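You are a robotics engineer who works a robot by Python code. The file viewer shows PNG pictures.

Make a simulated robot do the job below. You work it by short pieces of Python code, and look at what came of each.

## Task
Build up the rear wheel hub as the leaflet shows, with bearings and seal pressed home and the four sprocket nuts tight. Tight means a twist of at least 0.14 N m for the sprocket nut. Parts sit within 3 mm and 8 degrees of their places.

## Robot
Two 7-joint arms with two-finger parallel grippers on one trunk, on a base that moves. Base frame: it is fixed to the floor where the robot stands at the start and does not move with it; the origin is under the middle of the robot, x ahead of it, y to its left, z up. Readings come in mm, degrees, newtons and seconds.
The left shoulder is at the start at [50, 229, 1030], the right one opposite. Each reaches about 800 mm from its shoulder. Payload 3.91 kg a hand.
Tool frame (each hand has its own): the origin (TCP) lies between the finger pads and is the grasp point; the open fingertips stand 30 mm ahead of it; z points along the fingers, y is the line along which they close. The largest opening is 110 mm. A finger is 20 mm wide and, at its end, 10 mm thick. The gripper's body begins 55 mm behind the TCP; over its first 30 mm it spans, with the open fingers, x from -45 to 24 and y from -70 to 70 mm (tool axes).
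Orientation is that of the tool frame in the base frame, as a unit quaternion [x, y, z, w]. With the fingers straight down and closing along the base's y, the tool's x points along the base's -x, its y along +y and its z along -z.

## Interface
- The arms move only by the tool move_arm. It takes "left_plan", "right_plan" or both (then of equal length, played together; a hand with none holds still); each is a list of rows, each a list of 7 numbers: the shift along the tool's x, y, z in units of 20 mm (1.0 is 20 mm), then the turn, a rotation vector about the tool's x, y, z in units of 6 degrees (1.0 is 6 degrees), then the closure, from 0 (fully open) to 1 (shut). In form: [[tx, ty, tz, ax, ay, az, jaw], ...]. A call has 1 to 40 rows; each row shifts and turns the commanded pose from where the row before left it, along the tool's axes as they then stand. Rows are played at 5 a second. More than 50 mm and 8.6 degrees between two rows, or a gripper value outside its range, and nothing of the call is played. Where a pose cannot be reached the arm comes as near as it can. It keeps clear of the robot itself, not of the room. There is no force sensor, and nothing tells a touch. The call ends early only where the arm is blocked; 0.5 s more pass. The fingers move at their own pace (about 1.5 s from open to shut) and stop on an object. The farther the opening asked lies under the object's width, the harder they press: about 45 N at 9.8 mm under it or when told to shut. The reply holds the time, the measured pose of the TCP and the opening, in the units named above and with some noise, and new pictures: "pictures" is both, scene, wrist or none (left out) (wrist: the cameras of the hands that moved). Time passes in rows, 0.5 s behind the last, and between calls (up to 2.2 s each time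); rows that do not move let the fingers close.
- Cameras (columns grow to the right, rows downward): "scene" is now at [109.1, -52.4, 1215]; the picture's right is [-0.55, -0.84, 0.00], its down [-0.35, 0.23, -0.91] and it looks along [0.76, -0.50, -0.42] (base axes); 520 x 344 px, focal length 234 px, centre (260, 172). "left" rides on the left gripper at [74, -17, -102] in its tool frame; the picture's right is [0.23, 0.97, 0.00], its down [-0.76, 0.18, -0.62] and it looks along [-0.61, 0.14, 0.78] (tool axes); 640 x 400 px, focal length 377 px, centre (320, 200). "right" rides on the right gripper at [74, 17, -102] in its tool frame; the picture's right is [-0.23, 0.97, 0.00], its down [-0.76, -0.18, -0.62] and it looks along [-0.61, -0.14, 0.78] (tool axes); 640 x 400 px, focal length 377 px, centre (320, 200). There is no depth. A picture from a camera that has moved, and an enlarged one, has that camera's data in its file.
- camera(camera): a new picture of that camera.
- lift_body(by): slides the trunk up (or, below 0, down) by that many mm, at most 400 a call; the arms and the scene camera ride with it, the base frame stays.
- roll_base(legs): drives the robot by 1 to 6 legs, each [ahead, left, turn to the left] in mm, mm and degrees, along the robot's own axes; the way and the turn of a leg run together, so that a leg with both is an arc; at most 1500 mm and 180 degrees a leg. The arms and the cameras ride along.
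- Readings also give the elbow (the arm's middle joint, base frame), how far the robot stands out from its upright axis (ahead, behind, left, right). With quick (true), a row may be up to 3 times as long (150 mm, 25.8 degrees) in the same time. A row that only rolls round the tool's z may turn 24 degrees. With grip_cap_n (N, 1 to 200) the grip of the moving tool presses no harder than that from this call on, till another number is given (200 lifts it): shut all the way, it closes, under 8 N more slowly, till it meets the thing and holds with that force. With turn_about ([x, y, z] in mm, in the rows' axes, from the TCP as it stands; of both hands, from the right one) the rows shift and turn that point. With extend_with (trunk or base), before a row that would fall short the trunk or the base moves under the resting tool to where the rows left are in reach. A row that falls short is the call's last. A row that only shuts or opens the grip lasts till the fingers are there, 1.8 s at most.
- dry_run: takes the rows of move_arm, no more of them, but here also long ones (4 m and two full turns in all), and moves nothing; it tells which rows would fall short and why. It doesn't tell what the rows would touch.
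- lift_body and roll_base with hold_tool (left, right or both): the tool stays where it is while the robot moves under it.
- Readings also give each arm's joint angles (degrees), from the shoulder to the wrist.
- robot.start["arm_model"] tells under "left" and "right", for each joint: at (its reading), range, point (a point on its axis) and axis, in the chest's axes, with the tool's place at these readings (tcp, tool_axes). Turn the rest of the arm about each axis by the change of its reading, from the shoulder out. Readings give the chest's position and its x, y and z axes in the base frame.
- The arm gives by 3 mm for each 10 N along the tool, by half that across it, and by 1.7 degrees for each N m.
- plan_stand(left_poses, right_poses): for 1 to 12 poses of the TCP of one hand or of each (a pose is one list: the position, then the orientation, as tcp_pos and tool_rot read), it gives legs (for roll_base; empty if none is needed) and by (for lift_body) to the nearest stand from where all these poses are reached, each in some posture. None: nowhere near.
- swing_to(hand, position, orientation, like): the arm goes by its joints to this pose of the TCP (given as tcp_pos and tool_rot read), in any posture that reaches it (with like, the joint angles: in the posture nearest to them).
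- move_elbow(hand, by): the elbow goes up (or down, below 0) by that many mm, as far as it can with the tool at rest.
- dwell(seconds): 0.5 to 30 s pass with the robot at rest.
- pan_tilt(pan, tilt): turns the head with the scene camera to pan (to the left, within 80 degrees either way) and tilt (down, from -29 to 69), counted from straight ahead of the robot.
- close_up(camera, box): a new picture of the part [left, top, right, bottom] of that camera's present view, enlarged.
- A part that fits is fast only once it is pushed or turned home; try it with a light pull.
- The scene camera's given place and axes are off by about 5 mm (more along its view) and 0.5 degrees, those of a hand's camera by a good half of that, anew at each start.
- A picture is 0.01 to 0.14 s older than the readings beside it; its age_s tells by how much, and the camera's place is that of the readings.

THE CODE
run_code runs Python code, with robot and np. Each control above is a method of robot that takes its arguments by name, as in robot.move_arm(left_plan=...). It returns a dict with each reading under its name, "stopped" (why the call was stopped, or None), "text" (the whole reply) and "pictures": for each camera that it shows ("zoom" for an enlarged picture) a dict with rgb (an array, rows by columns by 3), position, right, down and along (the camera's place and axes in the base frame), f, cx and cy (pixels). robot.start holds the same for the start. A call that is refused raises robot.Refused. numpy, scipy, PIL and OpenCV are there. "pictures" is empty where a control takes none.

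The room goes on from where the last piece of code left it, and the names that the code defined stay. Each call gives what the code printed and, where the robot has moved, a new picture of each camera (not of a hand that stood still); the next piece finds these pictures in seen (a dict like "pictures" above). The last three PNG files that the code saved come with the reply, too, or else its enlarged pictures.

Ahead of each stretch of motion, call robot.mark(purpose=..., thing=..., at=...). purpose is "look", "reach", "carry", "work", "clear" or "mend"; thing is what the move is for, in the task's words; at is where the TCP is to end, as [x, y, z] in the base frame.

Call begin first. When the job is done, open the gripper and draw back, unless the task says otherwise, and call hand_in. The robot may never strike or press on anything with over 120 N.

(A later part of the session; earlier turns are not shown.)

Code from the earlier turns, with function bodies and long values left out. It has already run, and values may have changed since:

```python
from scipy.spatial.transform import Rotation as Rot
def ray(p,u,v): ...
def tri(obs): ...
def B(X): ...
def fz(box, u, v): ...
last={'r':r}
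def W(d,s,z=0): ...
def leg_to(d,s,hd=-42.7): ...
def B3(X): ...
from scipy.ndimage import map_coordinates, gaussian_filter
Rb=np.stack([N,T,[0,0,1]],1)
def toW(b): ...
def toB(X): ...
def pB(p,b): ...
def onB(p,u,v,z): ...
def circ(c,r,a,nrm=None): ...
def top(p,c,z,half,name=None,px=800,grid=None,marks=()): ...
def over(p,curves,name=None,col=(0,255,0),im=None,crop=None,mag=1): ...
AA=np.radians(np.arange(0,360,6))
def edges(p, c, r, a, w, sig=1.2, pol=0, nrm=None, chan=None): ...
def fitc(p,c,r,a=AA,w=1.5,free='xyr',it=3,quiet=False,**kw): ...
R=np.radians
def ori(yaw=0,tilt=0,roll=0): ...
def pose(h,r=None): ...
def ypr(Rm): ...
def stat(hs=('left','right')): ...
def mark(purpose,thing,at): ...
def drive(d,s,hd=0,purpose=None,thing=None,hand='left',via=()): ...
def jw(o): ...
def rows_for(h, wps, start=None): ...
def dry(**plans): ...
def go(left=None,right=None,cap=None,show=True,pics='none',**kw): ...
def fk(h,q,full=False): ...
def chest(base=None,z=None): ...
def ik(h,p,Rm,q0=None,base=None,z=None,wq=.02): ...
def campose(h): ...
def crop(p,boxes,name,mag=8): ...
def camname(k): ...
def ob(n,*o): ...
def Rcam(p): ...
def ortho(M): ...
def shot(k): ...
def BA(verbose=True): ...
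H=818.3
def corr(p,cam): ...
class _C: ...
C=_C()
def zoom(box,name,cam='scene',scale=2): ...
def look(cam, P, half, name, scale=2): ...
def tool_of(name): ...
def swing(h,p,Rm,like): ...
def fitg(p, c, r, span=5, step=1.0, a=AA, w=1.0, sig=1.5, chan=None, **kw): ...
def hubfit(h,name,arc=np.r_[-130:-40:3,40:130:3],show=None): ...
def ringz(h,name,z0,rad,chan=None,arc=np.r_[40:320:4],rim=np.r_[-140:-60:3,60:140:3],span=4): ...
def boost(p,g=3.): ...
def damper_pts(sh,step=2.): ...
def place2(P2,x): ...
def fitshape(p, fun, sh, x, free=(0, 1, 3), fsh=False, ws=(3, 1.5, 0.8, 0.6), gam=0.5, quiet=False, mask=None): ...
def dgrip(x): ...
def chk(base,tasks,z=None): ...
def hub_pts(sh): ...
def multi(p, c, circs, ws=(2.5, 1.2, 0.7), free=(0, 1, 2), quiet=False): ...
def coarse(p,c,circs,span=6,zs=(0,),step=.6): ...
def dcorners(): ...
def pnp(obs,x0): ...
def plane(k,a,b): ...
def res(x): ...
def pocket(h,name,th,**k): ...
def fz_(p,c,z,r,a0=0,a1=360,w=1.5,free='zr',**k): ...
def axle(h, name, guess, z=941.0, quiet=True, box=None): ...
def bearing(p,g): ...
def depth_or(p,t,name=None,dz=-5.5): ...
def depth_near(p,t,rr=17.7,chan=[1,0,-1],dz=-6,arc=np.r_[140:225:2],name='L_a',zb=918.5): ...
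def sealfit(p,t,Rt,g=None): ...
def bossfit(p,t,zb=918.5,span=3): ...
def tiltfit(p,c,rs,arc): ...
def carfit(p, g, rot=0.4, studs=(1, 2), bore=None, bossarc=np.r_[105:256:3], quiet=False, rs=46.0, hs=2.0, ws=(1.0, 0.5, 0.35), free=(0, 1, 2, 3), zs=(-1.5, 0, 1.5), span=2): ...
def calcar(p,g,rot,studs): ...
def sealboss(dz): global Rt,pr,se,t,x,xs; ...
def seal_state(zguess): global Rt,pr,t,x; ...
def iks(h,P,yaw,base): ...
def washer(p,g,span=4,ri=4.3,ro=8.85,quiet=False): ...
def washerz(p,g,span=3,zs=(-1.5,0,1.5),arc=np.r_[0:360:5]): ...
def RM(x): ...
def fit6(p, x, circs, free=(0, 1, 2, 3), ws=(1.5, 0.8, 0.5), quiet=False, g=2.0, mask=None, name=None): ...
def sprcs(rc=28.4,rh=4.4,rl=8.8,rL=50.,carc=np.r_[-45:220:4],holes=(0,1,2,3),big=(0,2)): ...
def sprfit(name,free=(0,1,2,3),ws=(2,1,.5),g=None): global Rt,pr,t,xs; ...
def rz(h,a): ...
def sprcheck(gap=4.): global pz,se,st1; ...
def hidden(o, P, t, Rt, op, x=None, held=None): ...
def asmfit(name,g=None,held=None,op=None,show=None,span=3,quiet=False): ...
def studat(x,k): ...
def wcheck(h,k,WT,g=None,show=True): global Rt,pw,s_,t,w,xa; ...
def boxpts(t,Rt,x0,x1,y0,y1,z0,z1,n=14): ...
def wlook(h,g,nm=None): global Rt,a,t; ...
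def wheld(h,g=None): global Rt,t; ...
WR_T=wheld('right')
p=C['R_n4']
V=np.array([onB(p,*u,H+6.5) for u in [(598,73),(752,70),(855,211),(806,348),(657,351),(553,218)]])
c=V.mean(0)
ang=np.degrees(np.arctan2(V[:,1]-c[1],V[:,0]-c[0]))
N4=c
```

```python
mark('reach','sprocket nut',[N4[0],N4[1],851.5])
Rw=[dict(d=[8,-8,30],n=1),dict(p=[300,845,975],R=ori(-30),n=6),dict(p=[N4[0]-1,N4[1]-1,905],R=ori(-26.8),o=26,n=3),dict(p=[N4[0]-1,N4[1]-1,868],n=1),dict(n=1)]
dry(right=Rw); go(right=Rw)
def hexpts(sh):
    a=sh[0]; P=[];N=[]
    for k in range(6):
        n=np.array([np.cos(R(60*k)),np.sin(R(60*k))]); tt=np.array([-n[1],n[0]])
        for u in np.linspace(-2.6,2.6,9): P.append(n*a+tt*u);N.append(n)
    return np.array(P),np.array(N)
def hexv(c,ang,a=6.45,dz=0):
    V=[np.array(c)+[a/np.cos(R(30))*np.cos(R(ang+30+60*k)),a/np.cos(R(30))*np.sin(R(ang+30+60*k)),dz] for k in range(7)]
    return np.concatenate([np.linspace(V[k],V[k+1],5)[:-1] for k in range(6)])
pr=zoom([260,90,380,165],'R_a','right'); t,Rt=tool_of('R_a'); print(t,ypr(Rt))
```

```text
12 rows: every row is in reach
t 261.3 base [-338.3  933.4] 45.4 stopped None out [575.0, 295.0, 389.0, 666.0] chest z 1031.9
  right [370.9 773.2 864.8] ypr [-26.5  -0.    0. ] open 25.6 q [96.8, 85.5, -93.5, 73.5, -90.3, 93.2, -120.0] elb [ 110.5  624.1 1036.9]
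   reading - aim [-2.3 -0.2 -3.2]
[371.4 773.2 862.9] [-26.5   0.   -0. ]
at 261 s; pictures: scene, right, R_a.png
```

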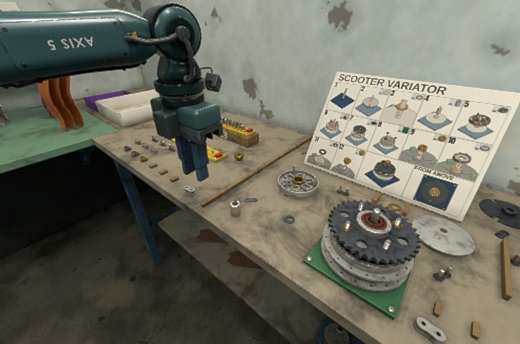

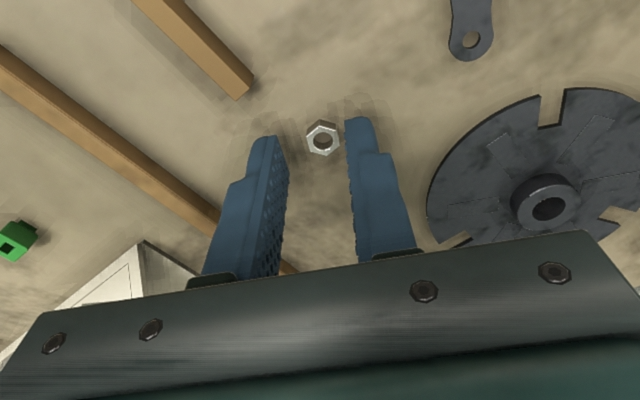

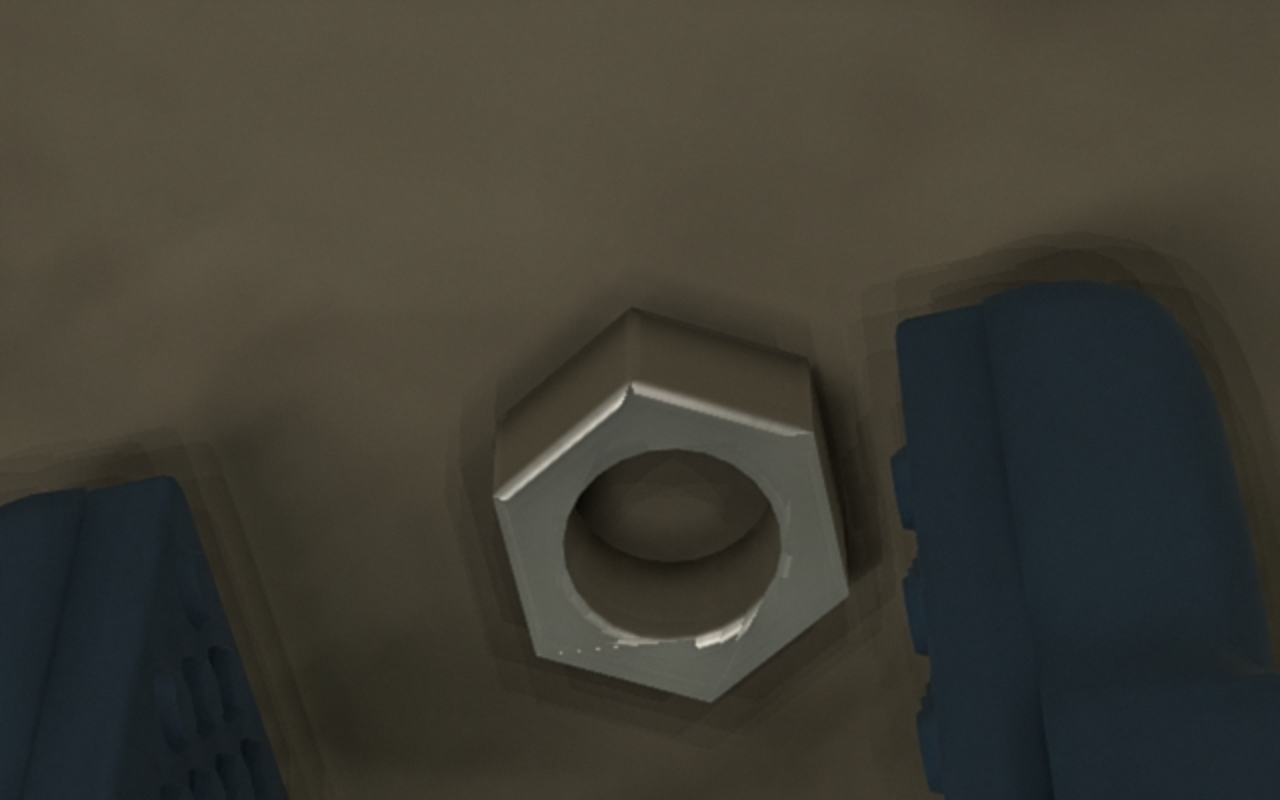

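```python
def nutfit(p,g,ang,span=4,angs=(0,),quiet=False,freez=True):
    # hexagon top face + bore; coarse search then fine fit
    img=255*(np.asarray(p['rgb'])/255.)**.5; ppm=np.linalg.norm(pB(p,np.array(g)+[0,1,0])-pB(p,g)); sm=gaussian_filter(img.mean(-1),max(1,ppm*.22))
    P2,N2=hexpts([6.5]); A=R(np.r_[0:360:12]); Nc=np.c_[np.cos(A),np.sin(A)]; P2=np.r_[P2,Nc*4.3]; N2=np.r_[N2,Nc]
    gg=np.arange(-span,span+.01,.3); D=np.array([[a,b,0] for a in gg for b in gg]); best=(-1,None)
    for da in angs:
        P3,M=place2(P2,[*g,ang+da]); N3=np.c_[N2@M.T,np.zeros(len(N2))]
        u1=pB(p,D[:,None]+P3-.35*N3);u2=pB(p,D[:,None]+P3+.35*N3)
        sc=np.sqrt(abs(map_coordinates(sm,[u1[...,1],u1[...,0]],order=1,mode='nearest')-map_coordinates(sm,[u2[...,1],u2[...,0]],order=1,mode='nearest'))).mean(1)
        if sc.max()>best[0]: best=(sc.max(),np.r_[np.array(g)+D[sc.argmax()],ang+da])
    x,_=fitshape(p,hexpts,[6.5],best[1],free=(0,1,3),ws=(.6,.35),quiet=True)
    xs_,sh=fitshape(p,hexpts,[6.5],x,free=(0,1,3),fsh=True,ws=(.35,),quiet=True)
    hc,hr=fitc(p,x[:3],4.3,free='xyr',w=.4,quiet=True)
    if not quiet: print('nut',x.round(2),'AF if free %.2f'%(2*sh[0]),'bore',(hc-x[:3]).round(2),'dia %.2f'%(2*hr))
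    return x
xn=nutfit(pr,[N4[0],N4[1],H+6.5],3.2); print('in tool',Rt.T@(xn[:3]-t),xn[:3]-t)
over(pr,[hexv(xn[:3],xn[3],6.5),hexv(xn[:3],xn[3],6.5,-6.5),circ(xn[:3],4.3,AA[::2])],'R_a')
```

```text
nut [374.5 774.8 824.8   3.1] AF if free 13.07 bore [-0.1  0.   0. ] dia 8.74
in tool [-2.   2.7 38.1] [  3.1   1.5 -38.1]
at 261 s; pictures: R_a.png
```

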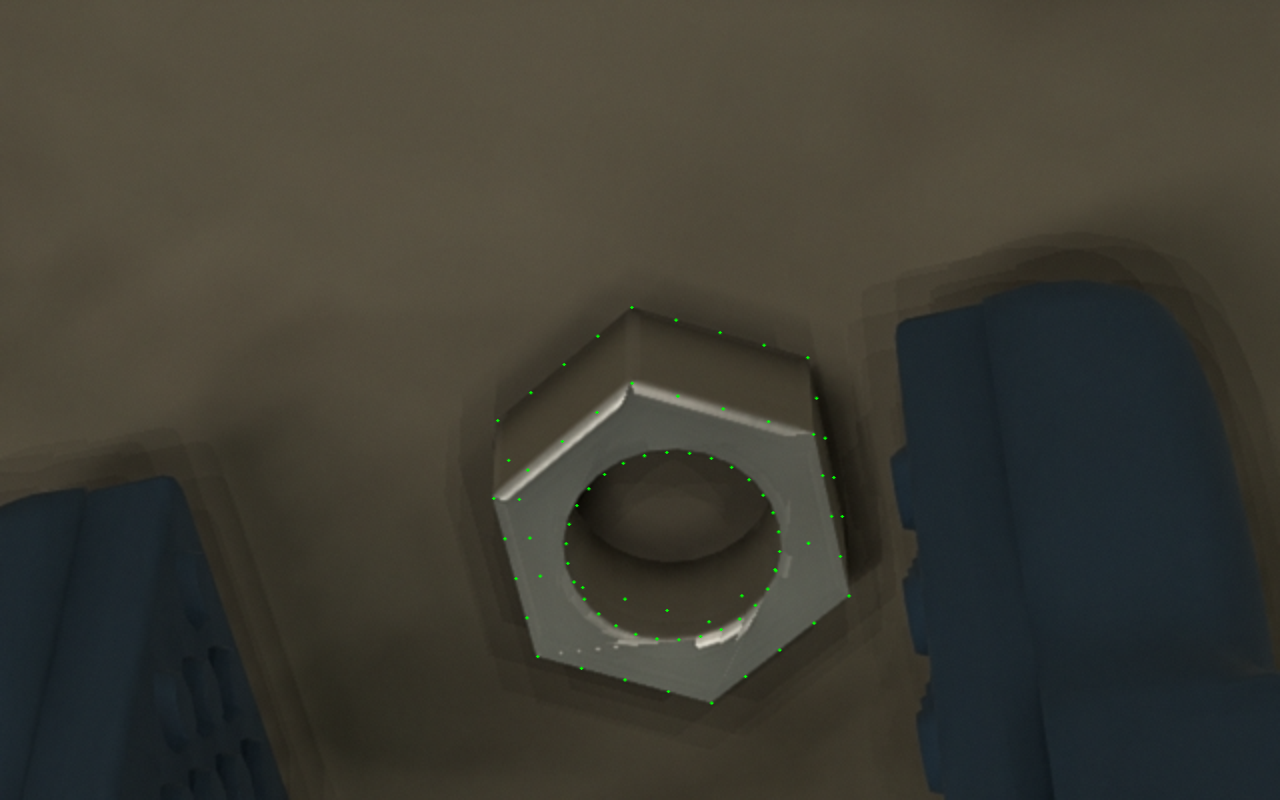

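```python
go(right=[dict(d=[2.2,1.4,-8],R=rz('right',-.3),o=21,n=1),dict(d=[0,0,-4.3],n=1)])
def nlook(h,g,ang,z=None,span=3,angs=(0,),box=[260,95,380,170]):
    global t,Rt,xn
    nm=h[0].upper()+'_a'; p=zoom(box,nm,h); t,Rt=tool_of(nm); print(t,ypr(Rt))
    xn=nutfit(p,[g[0],g[1],H+6.5 if z is None else z],ang,span=span,angs=angs)
    x2,_=fitshape(p,hexpts,[6.53],xn,free=(0,1,2,3),ws=(.35,.3),quiet=True)
    print('in tool',Rt.T@(xn[:3]-t),'by size',Rt.T@(x2[:3]-t),'turn vs hand %.1f'%((xn[3]-ypr(Rt)[0]-90+30)%60-30))
    over(p,[hexv(xn[:3],xn[3],6.5),hexv(xn[:3],xn[3],6.5,-6.5),circ(xn[:3],4.35,AA[::2])],nm); return x2
x2=nlook('right',xn,3.1)
```

```text
t 262.1 base [-338.3  933.4] 45.4 stopped None out [575.0, 295.0, 389.0, 667.0] chest z 1031.9
  right [374.2 773.9 852.8] ypr [-27.1   0.    0.2] open 21.8 q [95.4, 84.9, -94.1, 72.7, -89.9, 91.3, -119.8] elb [ 109.8  626.4 1036.6]
   reading - aim [-1.2 -0.8 -2.9]
[374.2 774.8 852.8] [-27.   -0.   -0.1]
nut [374.8 775.5 824.8   2.9] AF if free 13.14 bore [-0.1  0.1  0. ] dia 8.77
in tool [-0.3  0.9 28. ] by size [ 0.2  1.  27.2] turn vs hand -0.1
at 262 s; pictures: scene, right, R_a.png
```

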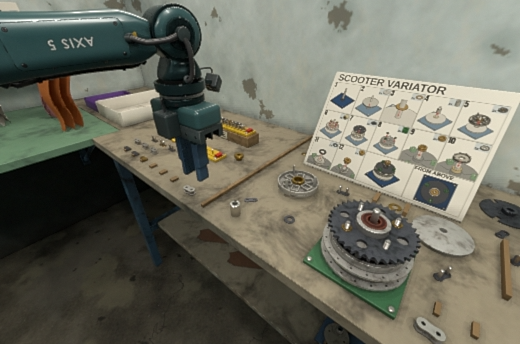

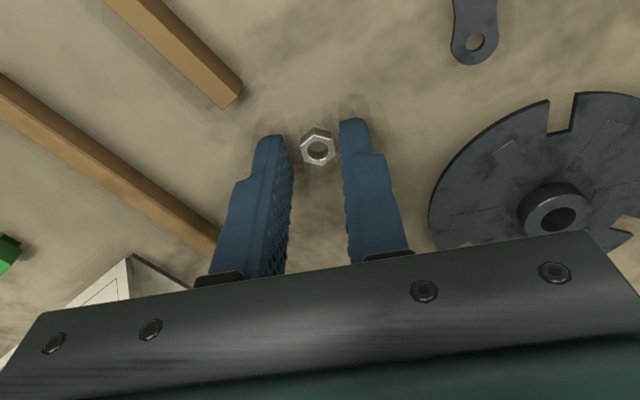

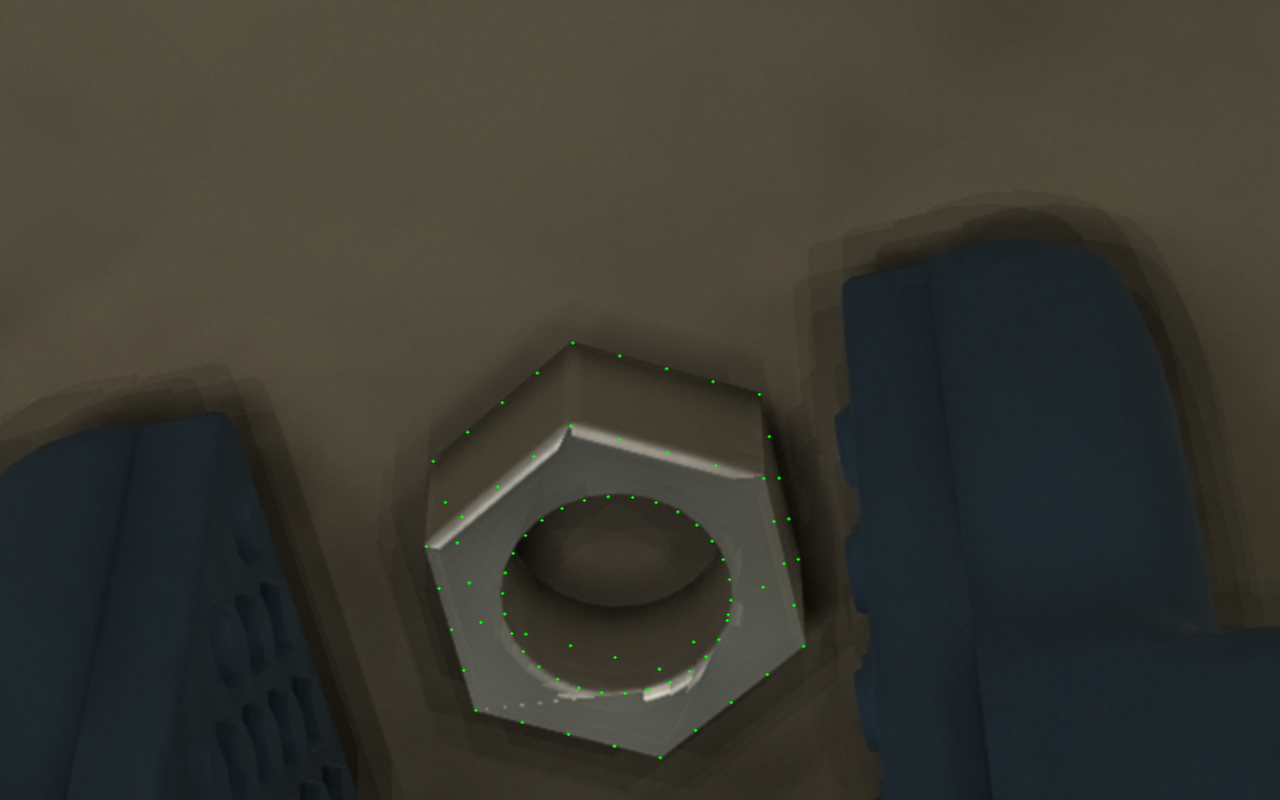

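```python
go(right=[dict(d=[.3,.6,-1.2],n=1),dict(o=0,n=4)],cap=25)
x2=nlook('right',xn,3.1); NR_T=(Rt.T@(xn[:3]-t)+Rt.T@(x2[:3]-t))/2; print(NR_T)
```

```text
t 263.9 base [-338.3  933.4] 45.4 stopped None out [575.0, 295.0, 389.0, 667.0] chest z 1031.9
  right [374.6 775.6 851.5] ypr [-27.1   0.    0.2] open 12.3 q [95.3, 84.7, -94.2, 72.5, -89.8, 91.1, -119.8] elb [ 112.5  627.5 1035.3]
   reading - aim [-1.   0.3 -3. ]
[374.  774.8 850.8] [-27.  -0.  -0.]
nut [373.7 774.5 824.8   2.6] AF if free 12.91 bore [-0.2  0.4  0. ] dia 8.70
in tool [ 0.2 -0.4 26. ] by size [-0.9 -0.7 28. ] turn vs hand -0.3
[-0.4 -0.5 27. ]
at 264 s; pictures: scene, right, R_a.png
```

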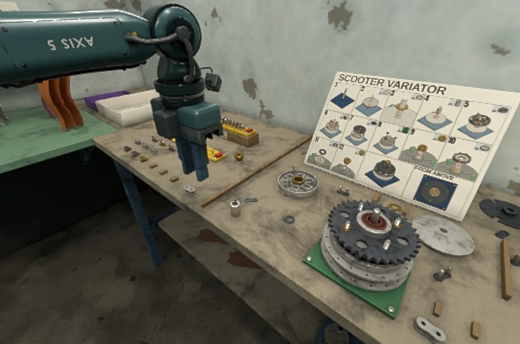

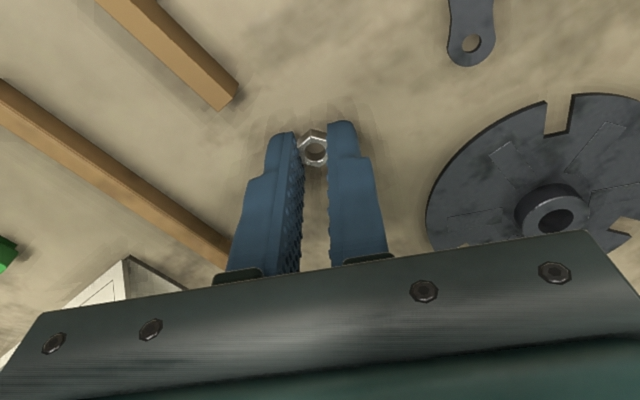

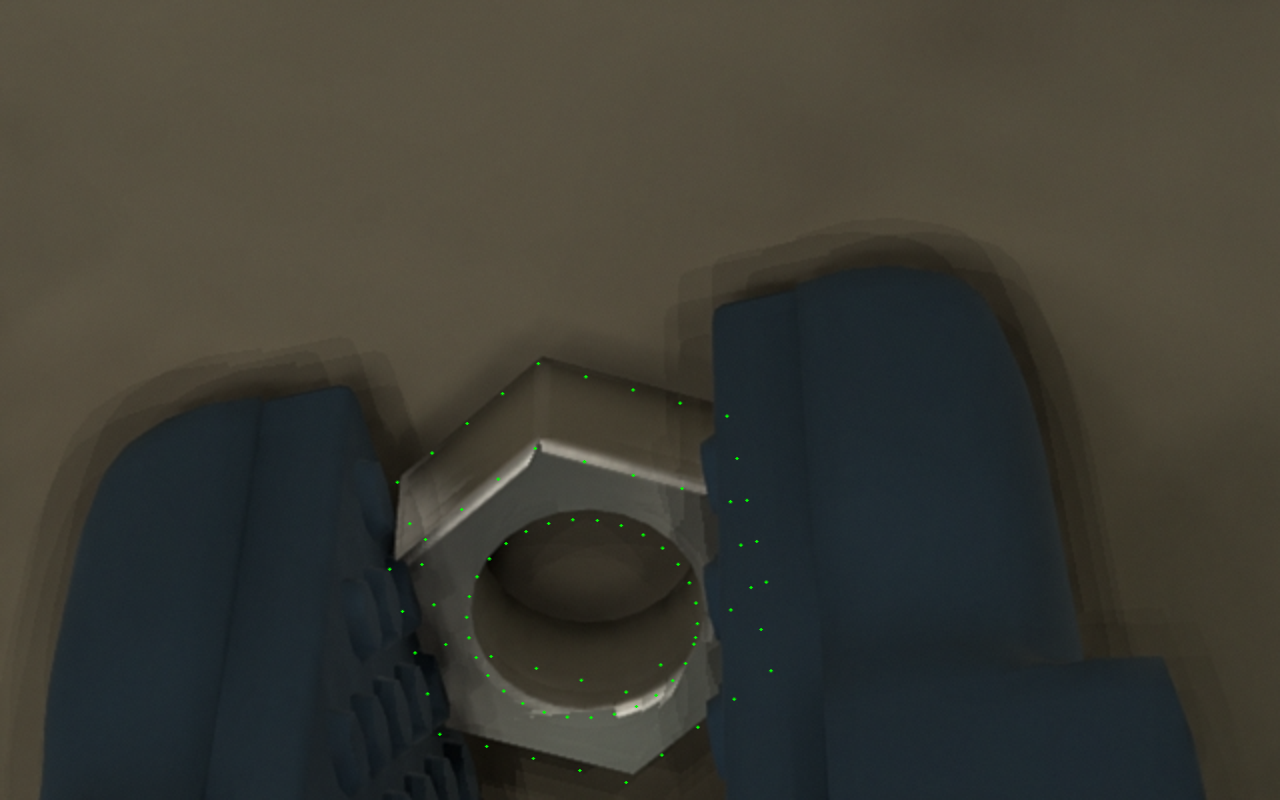

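```python
p=C['R_a']; V=np.array([onB(p,*u,t[2]-26.3) for u in [(541,441),(633,774)]]); print(Rt.T@(V.mean(0)-t),np.linalg.norm(V[0]-V[1]))
mark('carry','sprocket nut',[140,1010,1012])
Rw=[dict(d=[0,0,15],n=1),dict(d=[-25,10,70],n=2),dict(p=[250,840,1010],n=4),dict(p=[140,1010,1014],R=ori(0),n=6)]
Lw=[dict(R=ori(184+98),o=108,n=12,ramp=True)]
dry(left=Lw,right=Rw); go(left=Lw,right=Rw)
pr=zoom([260,95,380,170],'R_n4held','right')
drive(-339,1190,-32,'reach','washer','left')
ps=look('scene',[400,1370,860],100,'S_a')
```

```text
[ 0.3 -0.1 26.3] 14.967917262682352
13 rows: every row is in reach
t 267.7 base [-338.3  933.4] 45.4 stopped None out [548.0, 295.0, 379.0, 557.0] chest z 1033.5
  left [ -53.5 1333.2 1009.6] ypr [-78.1  -0.2  -0. ] open 108.2 q [128.0, 17.9, -115.8, 80.9, -52.6, 85.7, 109.6] elb [-355.2 1357.2 1213.1]
  right [ 138.7 1008.6 1013.8] ypr [ 0.4 -0.1 -0. ] open 12.3 q [138.6, 59.5, -117.2, 109.6, -62.9, 97.5, -88.8] elb [ 129.4  713.4 1154.6]
   reading - aim [-0.8  0.5 -0.5]
   reading - aim [-1.3 -1.4 -0.2]
t 271.6 base [-329.1 1194.8] -35.8 stopped None out [548.0, 295.0, 379.0, 558.0] chest z 1033.9
  left [ 107.7  968.2 1011.7] ypr [-159.7    0.    -0.1] open 108.2 q [128.1, 17.9, -115.7, 80.9, -52.6, 85.7, 109.6] elb [  86.4 1268.4 1212.6]
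  right [-183.8  730.4 1015. ] ypr [-81.1  -0.2  -0. ] open 12.3 q [138.6, 59.6, -117.3, 109.6, -63.0, 97.5, -88.9] elb [-479.9  696.  1156.1]
at 272 s; pictures: scene, right, left, R_n4held.png, S_a.png
```

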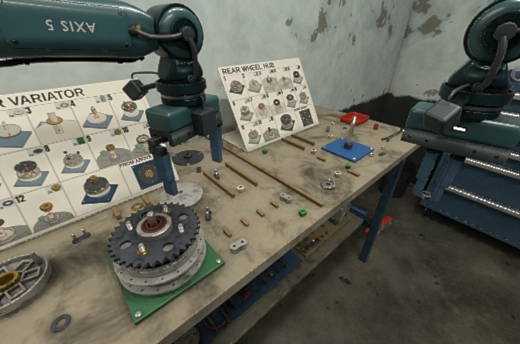

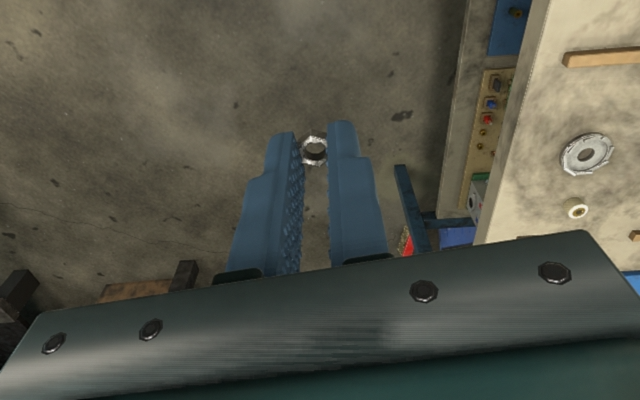

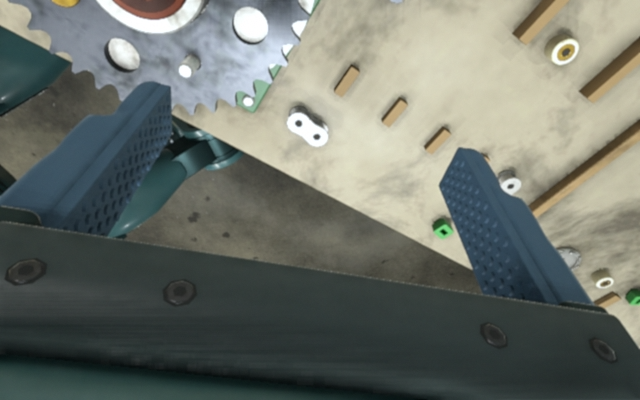

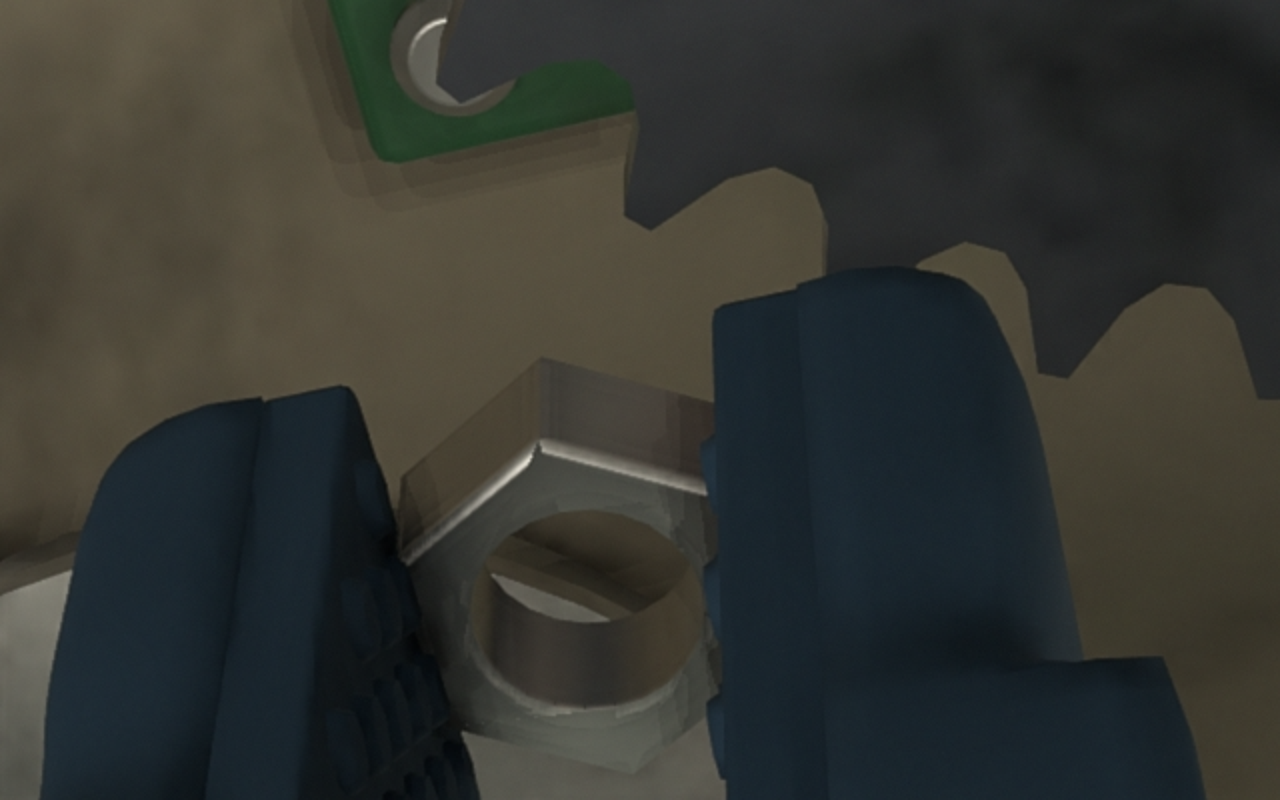

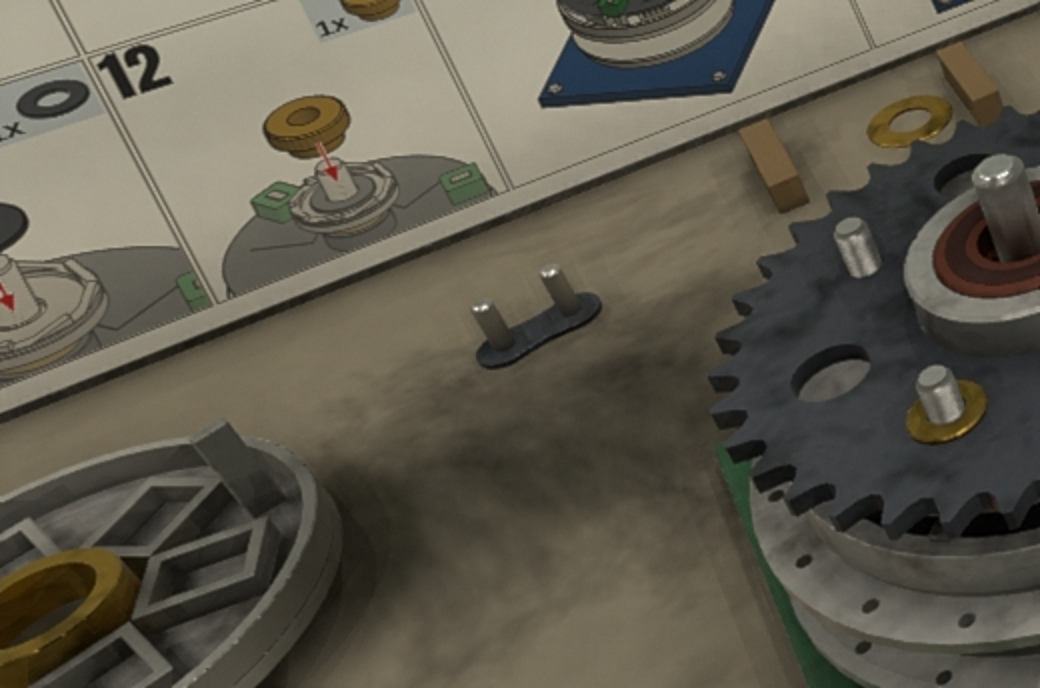

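```python
robot.mark(purpose='look',thing='washer beside the leaflet',at=[float(x) for x in last['r']['left_tcp_pos']])
r=robot.pan_tilt(pan=42,tilt=28); last['r']=r
ps=look('scene',[400,1370,900],150,'S_lf')
pw4=look('scene',[414,1376,830],55,'S_w4b')
```

```text
at 273 s; pictures: scene, S_lf.png, S_w4b.png
```

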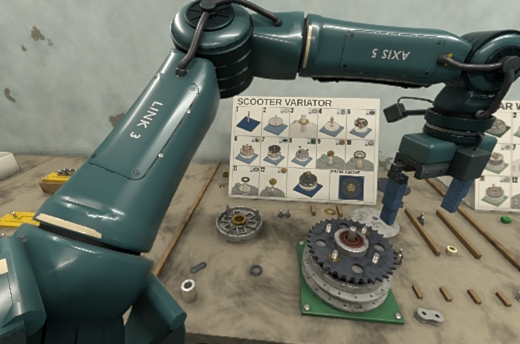

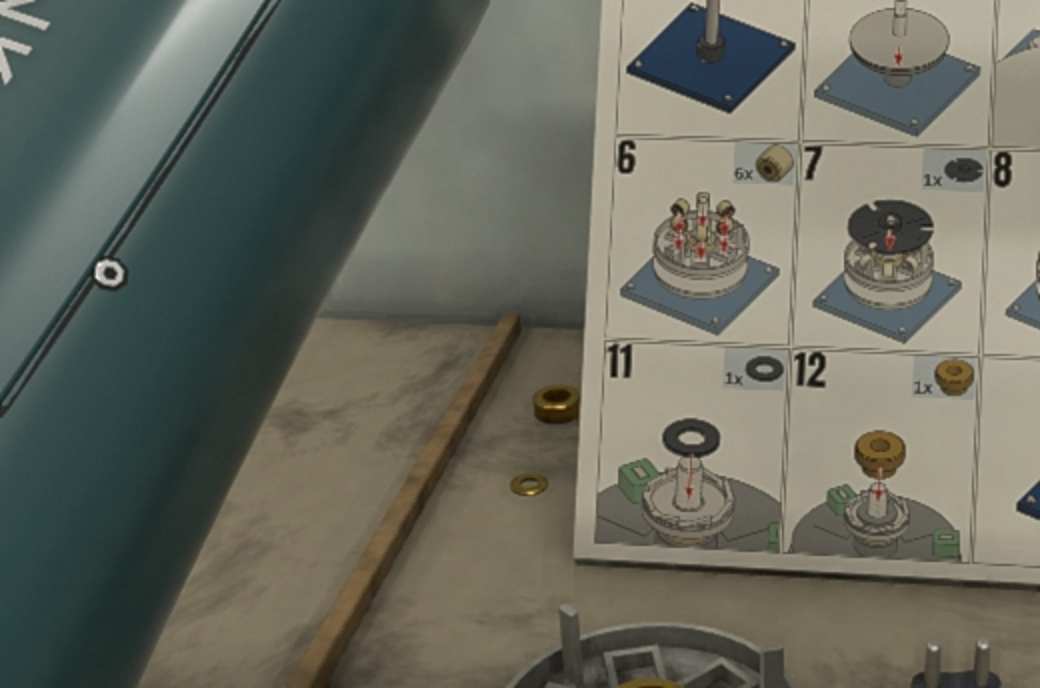

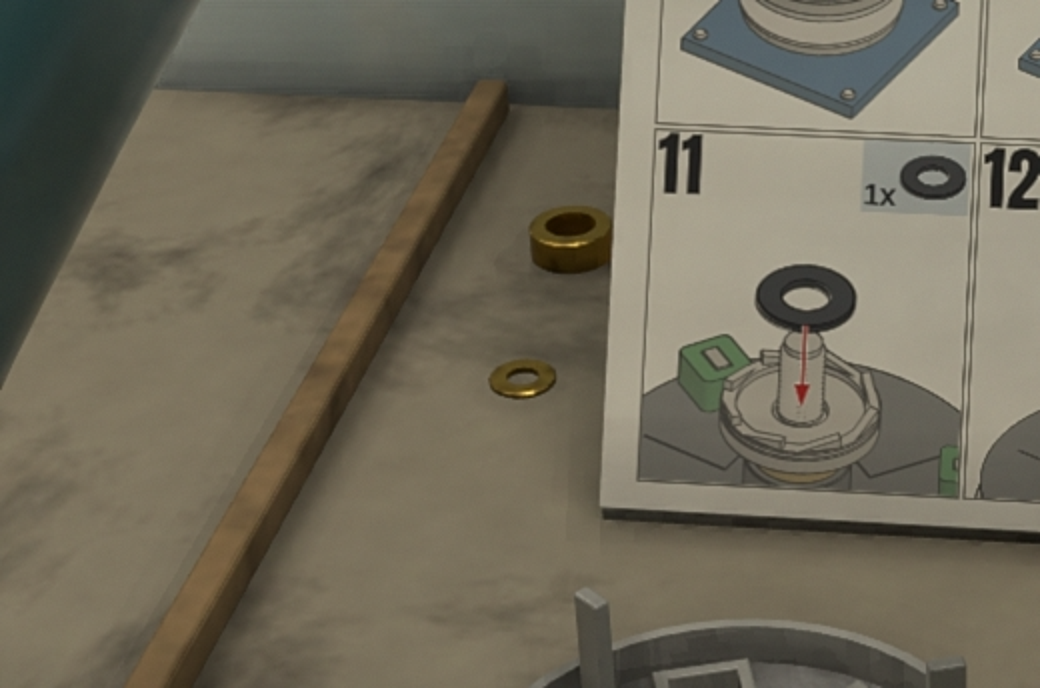

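```python
a,ra,b,rb=washer(pw4,[414,1376,819.9],span=5); W4=a.copy()
p1=C['S_w4']; p2=C['S_w4b']
X,e=tri([(p1,518,484),(p2,600,507)]); print('corner',toB(X),e,onB(p2,604,518,H))
def plane_of(p,u1,u2):
    o,d1=ray(p,*u1);_,d2=ray(p,*u2); return o,np.cross(d1,d2)
o1,n1=plane_of(p1,(518,484),(643,0)); o2,n2=plane_of(C['S_lf'],(575,558),(601,0)); dl=Rb.T@np.cross(n1,n2); dl/=dl[2]; print('edge dir',dl)
cn=toB(X)
for z in (903,912,935,960,1000,1086): print(z,(cn+dl*(z-cn[2])).round(1))
print('batten',onB(p2,345,420,H),onB(p2,270,550,H),onB(p2,178,688,H))
```

```text
circle [ 414.13 1376.05  819.9 ] dia 8.62 n 50 mad 0.08
circle [ 413.97 1375.92  819.9 ] dia 17.73 n 39 mad 0.11
corner [ 350.6 1340.3  823.2] [array([ 0.4, -0.6]), array([-0.1,  0.7])] [ 353.2 1340.1  818.3]
edge dir [0.5 0.  1. ]
903 [ 393.2 1340.3  903. ]
912 [ 398.  1340.3  912. ]
935 [ 410.3 1340.3  935. ]
960 [ 423.7 1340.3  960. ]
1000 [ 445.  1340.4 1000. ]
1086 [ 491.  1340.4 1086. ]
batten [ 390.5 1417.8  818.3] [ 331.4 1418.3  818.3] [ 276.9 1421.5  818.3]
at 273 s; pictures: none, as the robot has not moved
```

```python
def handpts():
    out=[]
    for (x0,x1,y0,y1,z0,z1) in [(-24,24,-70,70,-75,-55),(-27,27,-68,68,-112,-75),(-45,-24,-21,21,-112,-60),(-11,11,54,73,-55,31),(-11,11,-73,-54,-55,31)]:
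        g=np.stack(np.meshgrid(np.linspace(x0,x1,8),np.linspace(y0,y1,29),np.linspace(z0,z1,12)),-1).reshape(-1,3); out.append(g)
    out.append(np.concatenate([circ([0,0,z],45,AA) for z in np.arange(-110,-180,-5)])); out.append(np.concatenate([circ([0,0,z],65,AA) for z in np.arange(-180,-270,-10)]))
    return out
HP=handpts()
def clr(t,Rm):
    res=[]
    for g in HP:
        P=t+g@Rm.T; u=P[:,1]-1340.3; v=(350.6+.534*(P[:,2]-823.2)-P[:,0])/1.134
        res.append(np.where((u>0)&(v>0),np.hypot(u,v),np.maximum(u,v)).min())
    return np.round(res,1)
for yw in (270,266,262):
    for xo in (0,3,5):
        Rm=ori(yw); tt=W4-42.5*Rm[:,1]+xo*Rm[:,0]; tt[2]=849.3; print(yw,xo,tt.round(1),clr(tt,Rm))
```

```text
270 0 [ 371.6 1376.1  849.3] [11.8  8.8  3.5 24.8 36.5 16.3 27.8]
270 3 [ 371.6 1379.1  849.3] [14.8 11.8  3.5 27.8 38.6 18.2 28.9]
270 5 [ 371.6 1381.1  849.3] [16.8 13.8  3.5 29.8 40.  19.3 29.8]
266 0 [ 371.7 1379.   849.3] [ 9.9  7.   5.8 22.7 41.6 18.  29. ]
266 3 [ 371.9 1382.   849.3] [12.9 10.   5.8 25.6 43.8 19.6 29.8]
266 5 [ 372.1 1384.   849.3] [14.9 12.   5.7 27.6 45.4 20.9 30.5]
262 0 [ 372.  1382.   849.3] [ 8.2  5.5  8.1 20.6 47.  19.6 29.7]
262 3 [ 372.5 1384.9  849.3] [11.1  8.4  8.1 23.6 49.3 21.1 30.8]
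262 5 [ 372.7 1386.9  849.3] [13.1 10.4  8.1 25.6 50.8 22.2 31.4]
at 273 s; pictures: none, as the robot has not moved
```

```python
Rm=ori(262); T4=W4-42.5*Rm[:,1]+3.5*Rm[:,0]; T4[2]=849.3
Lw=[dict(p=[200,1280,1012],R=ori(245),o=110,n=8),dict(p=[300,1390,995],R=ori(262),n=4),dict(p=[T4[0]-8,T4[1]+6,930],n=2),dict(p=[T4[0]-2,T4[1]+3,872],n=2),dict(n=1)]
prev=pose('left')
for w_ in Lw[:-1]:
    R1=w_.get('R',prev[1]); m=[]
    for f in np.linspace(0,1,6):
        Ri=prev[1]@Rot.from_rotvec(Rot.from_matrix(prev[1].T@R1).as_rotvec()*f).as_matrix(); m.append(clr(prev[0]+(np.array(w_['p'])-prev[0])*f,Ri).min())
    print(np.round(m)); prev=(np.array(w_['p'],float),R1)
dry(left=Lw)
```

```text
[257. 232. 208. 186. 164. 145.]
[145. 124. 104.  85.  68.  56.]
[56. 42. 32. 30. 29. 18.]
[18. 17. 14. 13. 12. 12.]
17 rows: every row is in reach
at 273 s; pictures: scene
```

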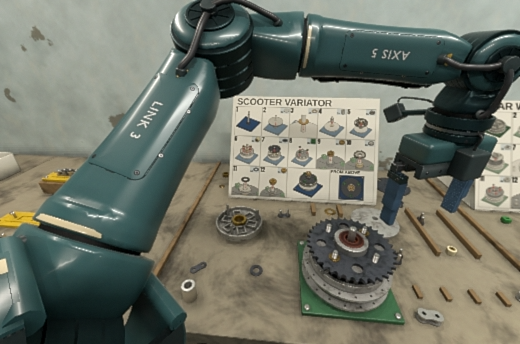

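```python
mark('reach','washer',T4)
Lw[2]['n']=3; Lw[3]['n']=3
go(left=Lw)
pl=zoom([0,0,640,400],'L_a','left'); t,Rt=tool_of('L_a'); print(t,ypr(Rt),clr(t,Rt))
ps=look('scene',[400,1360,900],90,'S_a')
```

```text
t 277.3 base [-329.1 1194.9] -35.9 stopped None out [514.0, 295.0, 653.0, 558.0] chest z 1033.5
  left [ 368.6 1390.1  870.2] ypr [-97.9   0.    0.1] open 108.2 q [118.2, 72.4, -124.1, 69.0, -79.8, 86.3, 112.0] elb [  95.9 1517.7 1076.2]
   reading - aim [-1.9  1.6 -1.8]
[ 369.  1387.6  869.2] [-97.8   0.    0.1] [14.1 11.4 20.7 26.5 58.8 32.8 43.4]
at 277 s; pictures: scene, left, L_a.png, S_a.png
```

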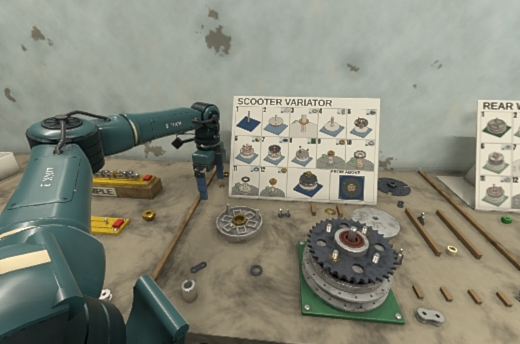

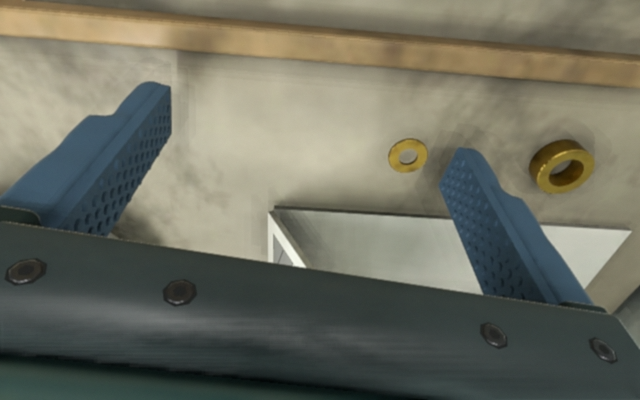

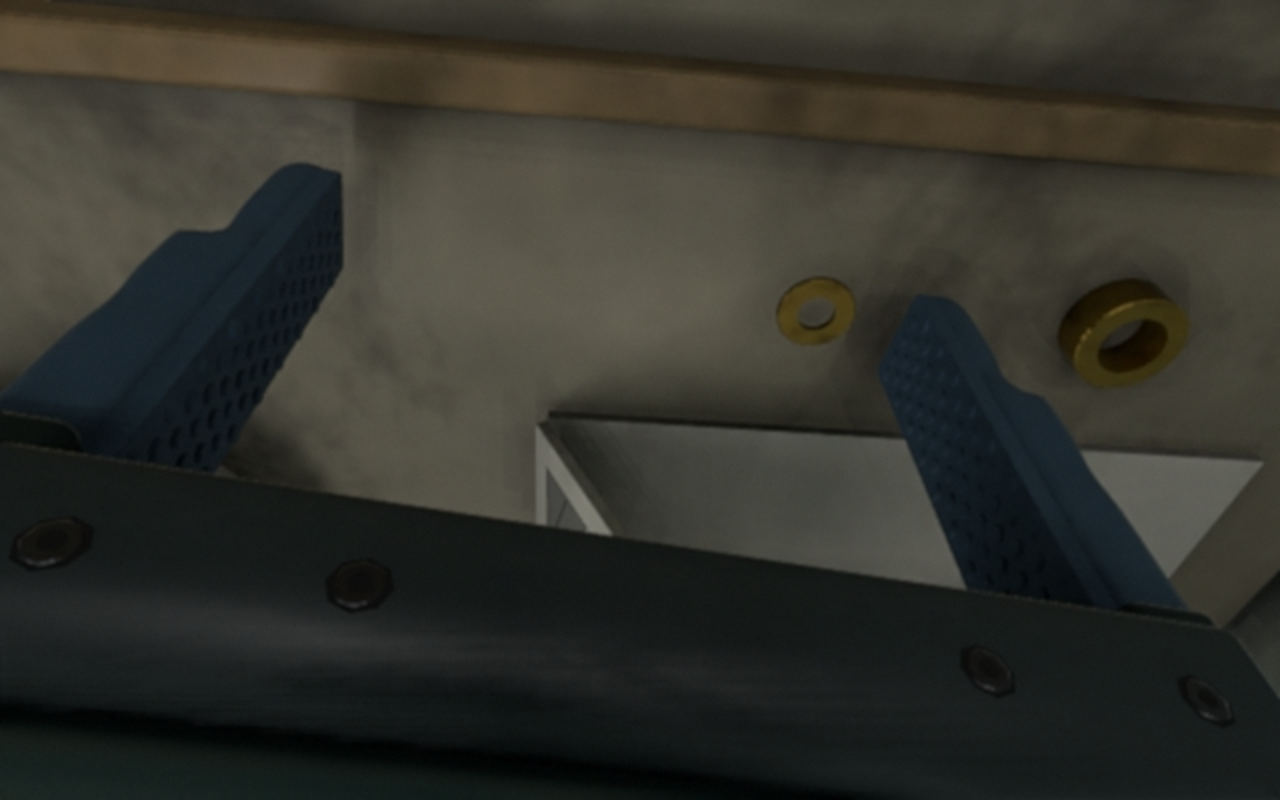

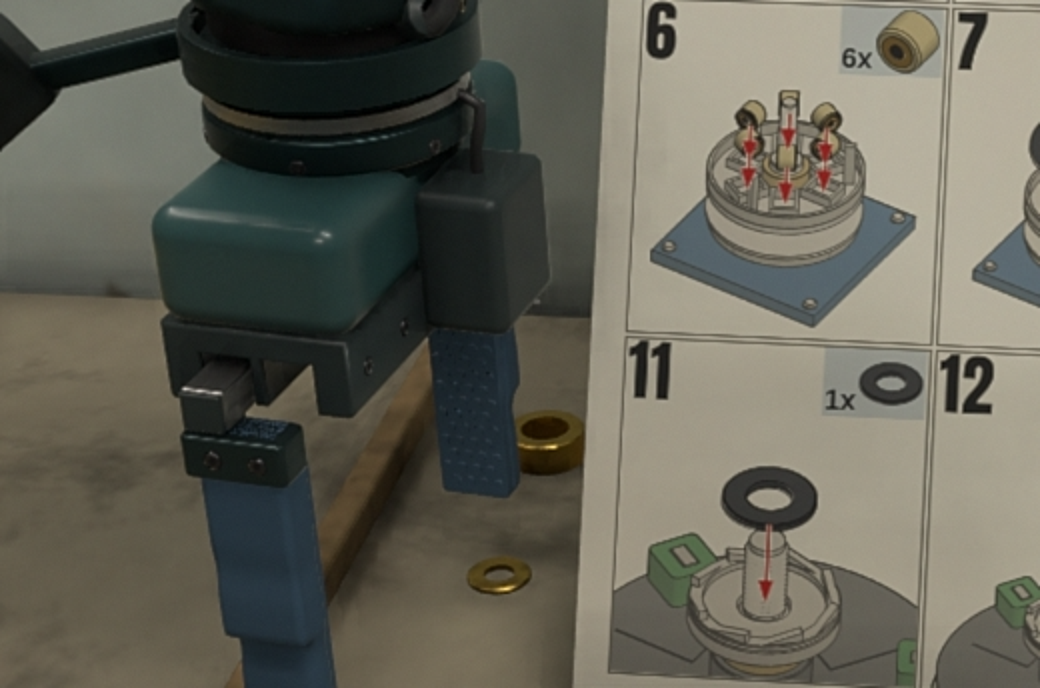

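```python
pz=look('left',[414,1376,820],22,'L_b'); t,Rt=tool_of('L_b')
a,ra,b,rb=washer(pz,[414,1376,819.9],span=5); a2=washerz(pz,a,span=.6,zs=(0,)); print('in tool',Rt.T@(a-t),Rt.T@(a2-t))
print('leaflet corner by hand camera',onB(pl,537,425,823.2))
am=(a+a2)/2; tgt=am-42.2*Rt[:,1]+3*Rt[:,0]; tgt[2]=am[2]+29.5; dd=tgt-t; print(dd,clr(tgt,Rt))
```

```text
circle [ 412.53 1371.5   819.9 ] dia 8.82 n 60 mad 0.01
circle [ 412.35 1371.73  819.9 ] dia 18.10 n 56 mad 0.04
multi [ 412.34 1371.82  820.45] 129 mad 0.02
in tool [-10.1  45.2  49.4] [-9.8 45.  48.9]
leaflet corner by hand camera [ 348.9 1335.1  823.2]
[  2.   -7.3 -19.6] [ 6.8  4.1  8.9 19.3 46.1 19.6 30.4]
at 277 s; pictures: L_b.png
```

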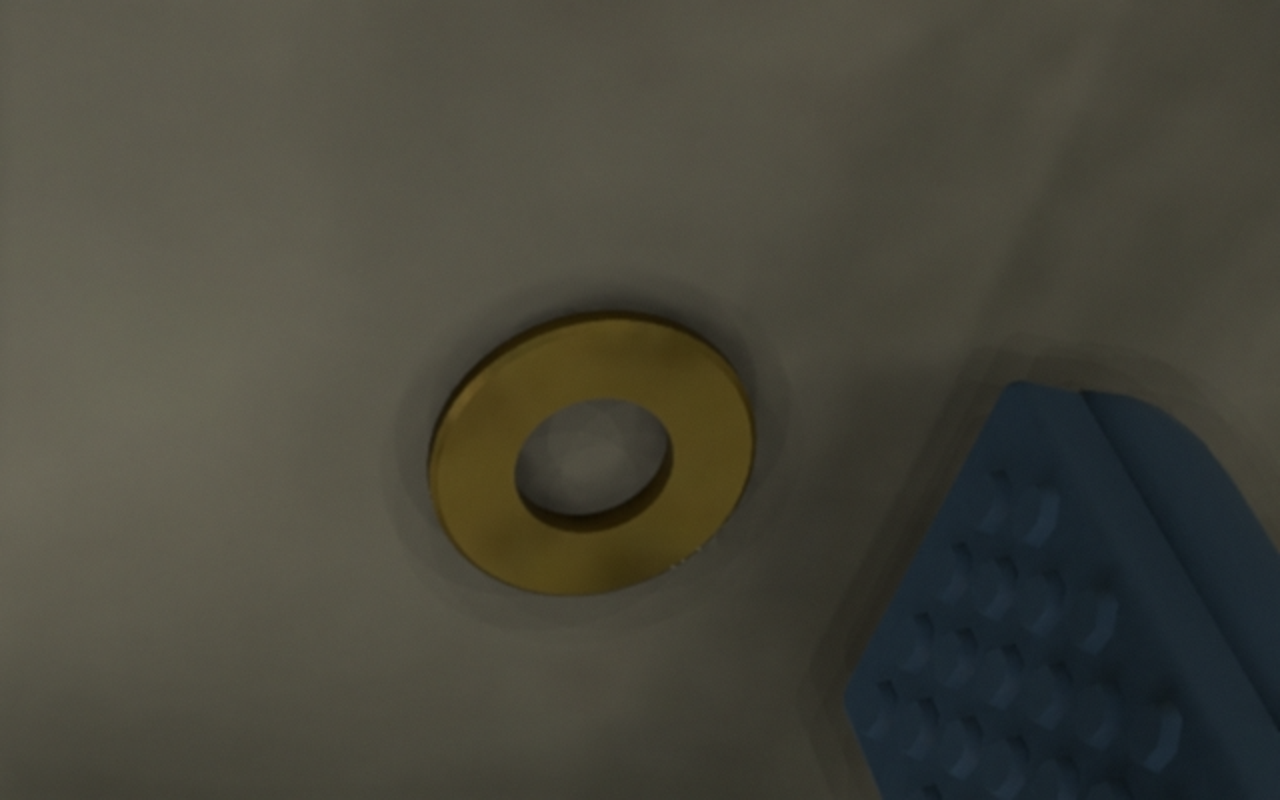

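```python
go(left=[dict(d=[1.6,-6.5,-15.5],n=3)])
pz=look('left',[412.5,1371.6,820],22,'L_b'); t,Rt=tool_of('L_b'); print(ypr(Rt))
a,ra,b,rb=washer(pz,[412.5,1371.6,819.9],span=5); a2=washerz(pz,a,span=.6,zs=(0,)); print('in tool',Rt.T@(a-t),Rt.T@(a2-t))
ps=look('scene',[400,1360,890],80,'S_a')
```

```text
t 278.4 base [-329.1 1194.9] -35.9 stopped None out [520.0, 295.0, 650.0, 557.0] chest z 1033.5
  left [ 371.3 1384.1  855.6] ypr [-97.9   0.    0.1] open 108.2 q [115.8, 71.4, -124.2, 68.5, -79.1, 84.0, 112.3] elb [ 105.9 1517.  1076.5]
   reading - aim [-0.9  2.2 -0.9]
[-97.9   0.1   0.1]
circle [ 412.33 1371.91  819.9 ] dia 8.80 n 60 mad 0.01
circle [ 412.16 1372.14  819.9 ] dia 18.10 n 59 mad 0.03
multi [ 412.31 1371.94  819.97] 126 mad 0.02
in tool [-3.5 41.8 35. ] [-3.5 41.8 35. ]
at 278 s; pictures: scene, left, L_b.png, S_a.png
```

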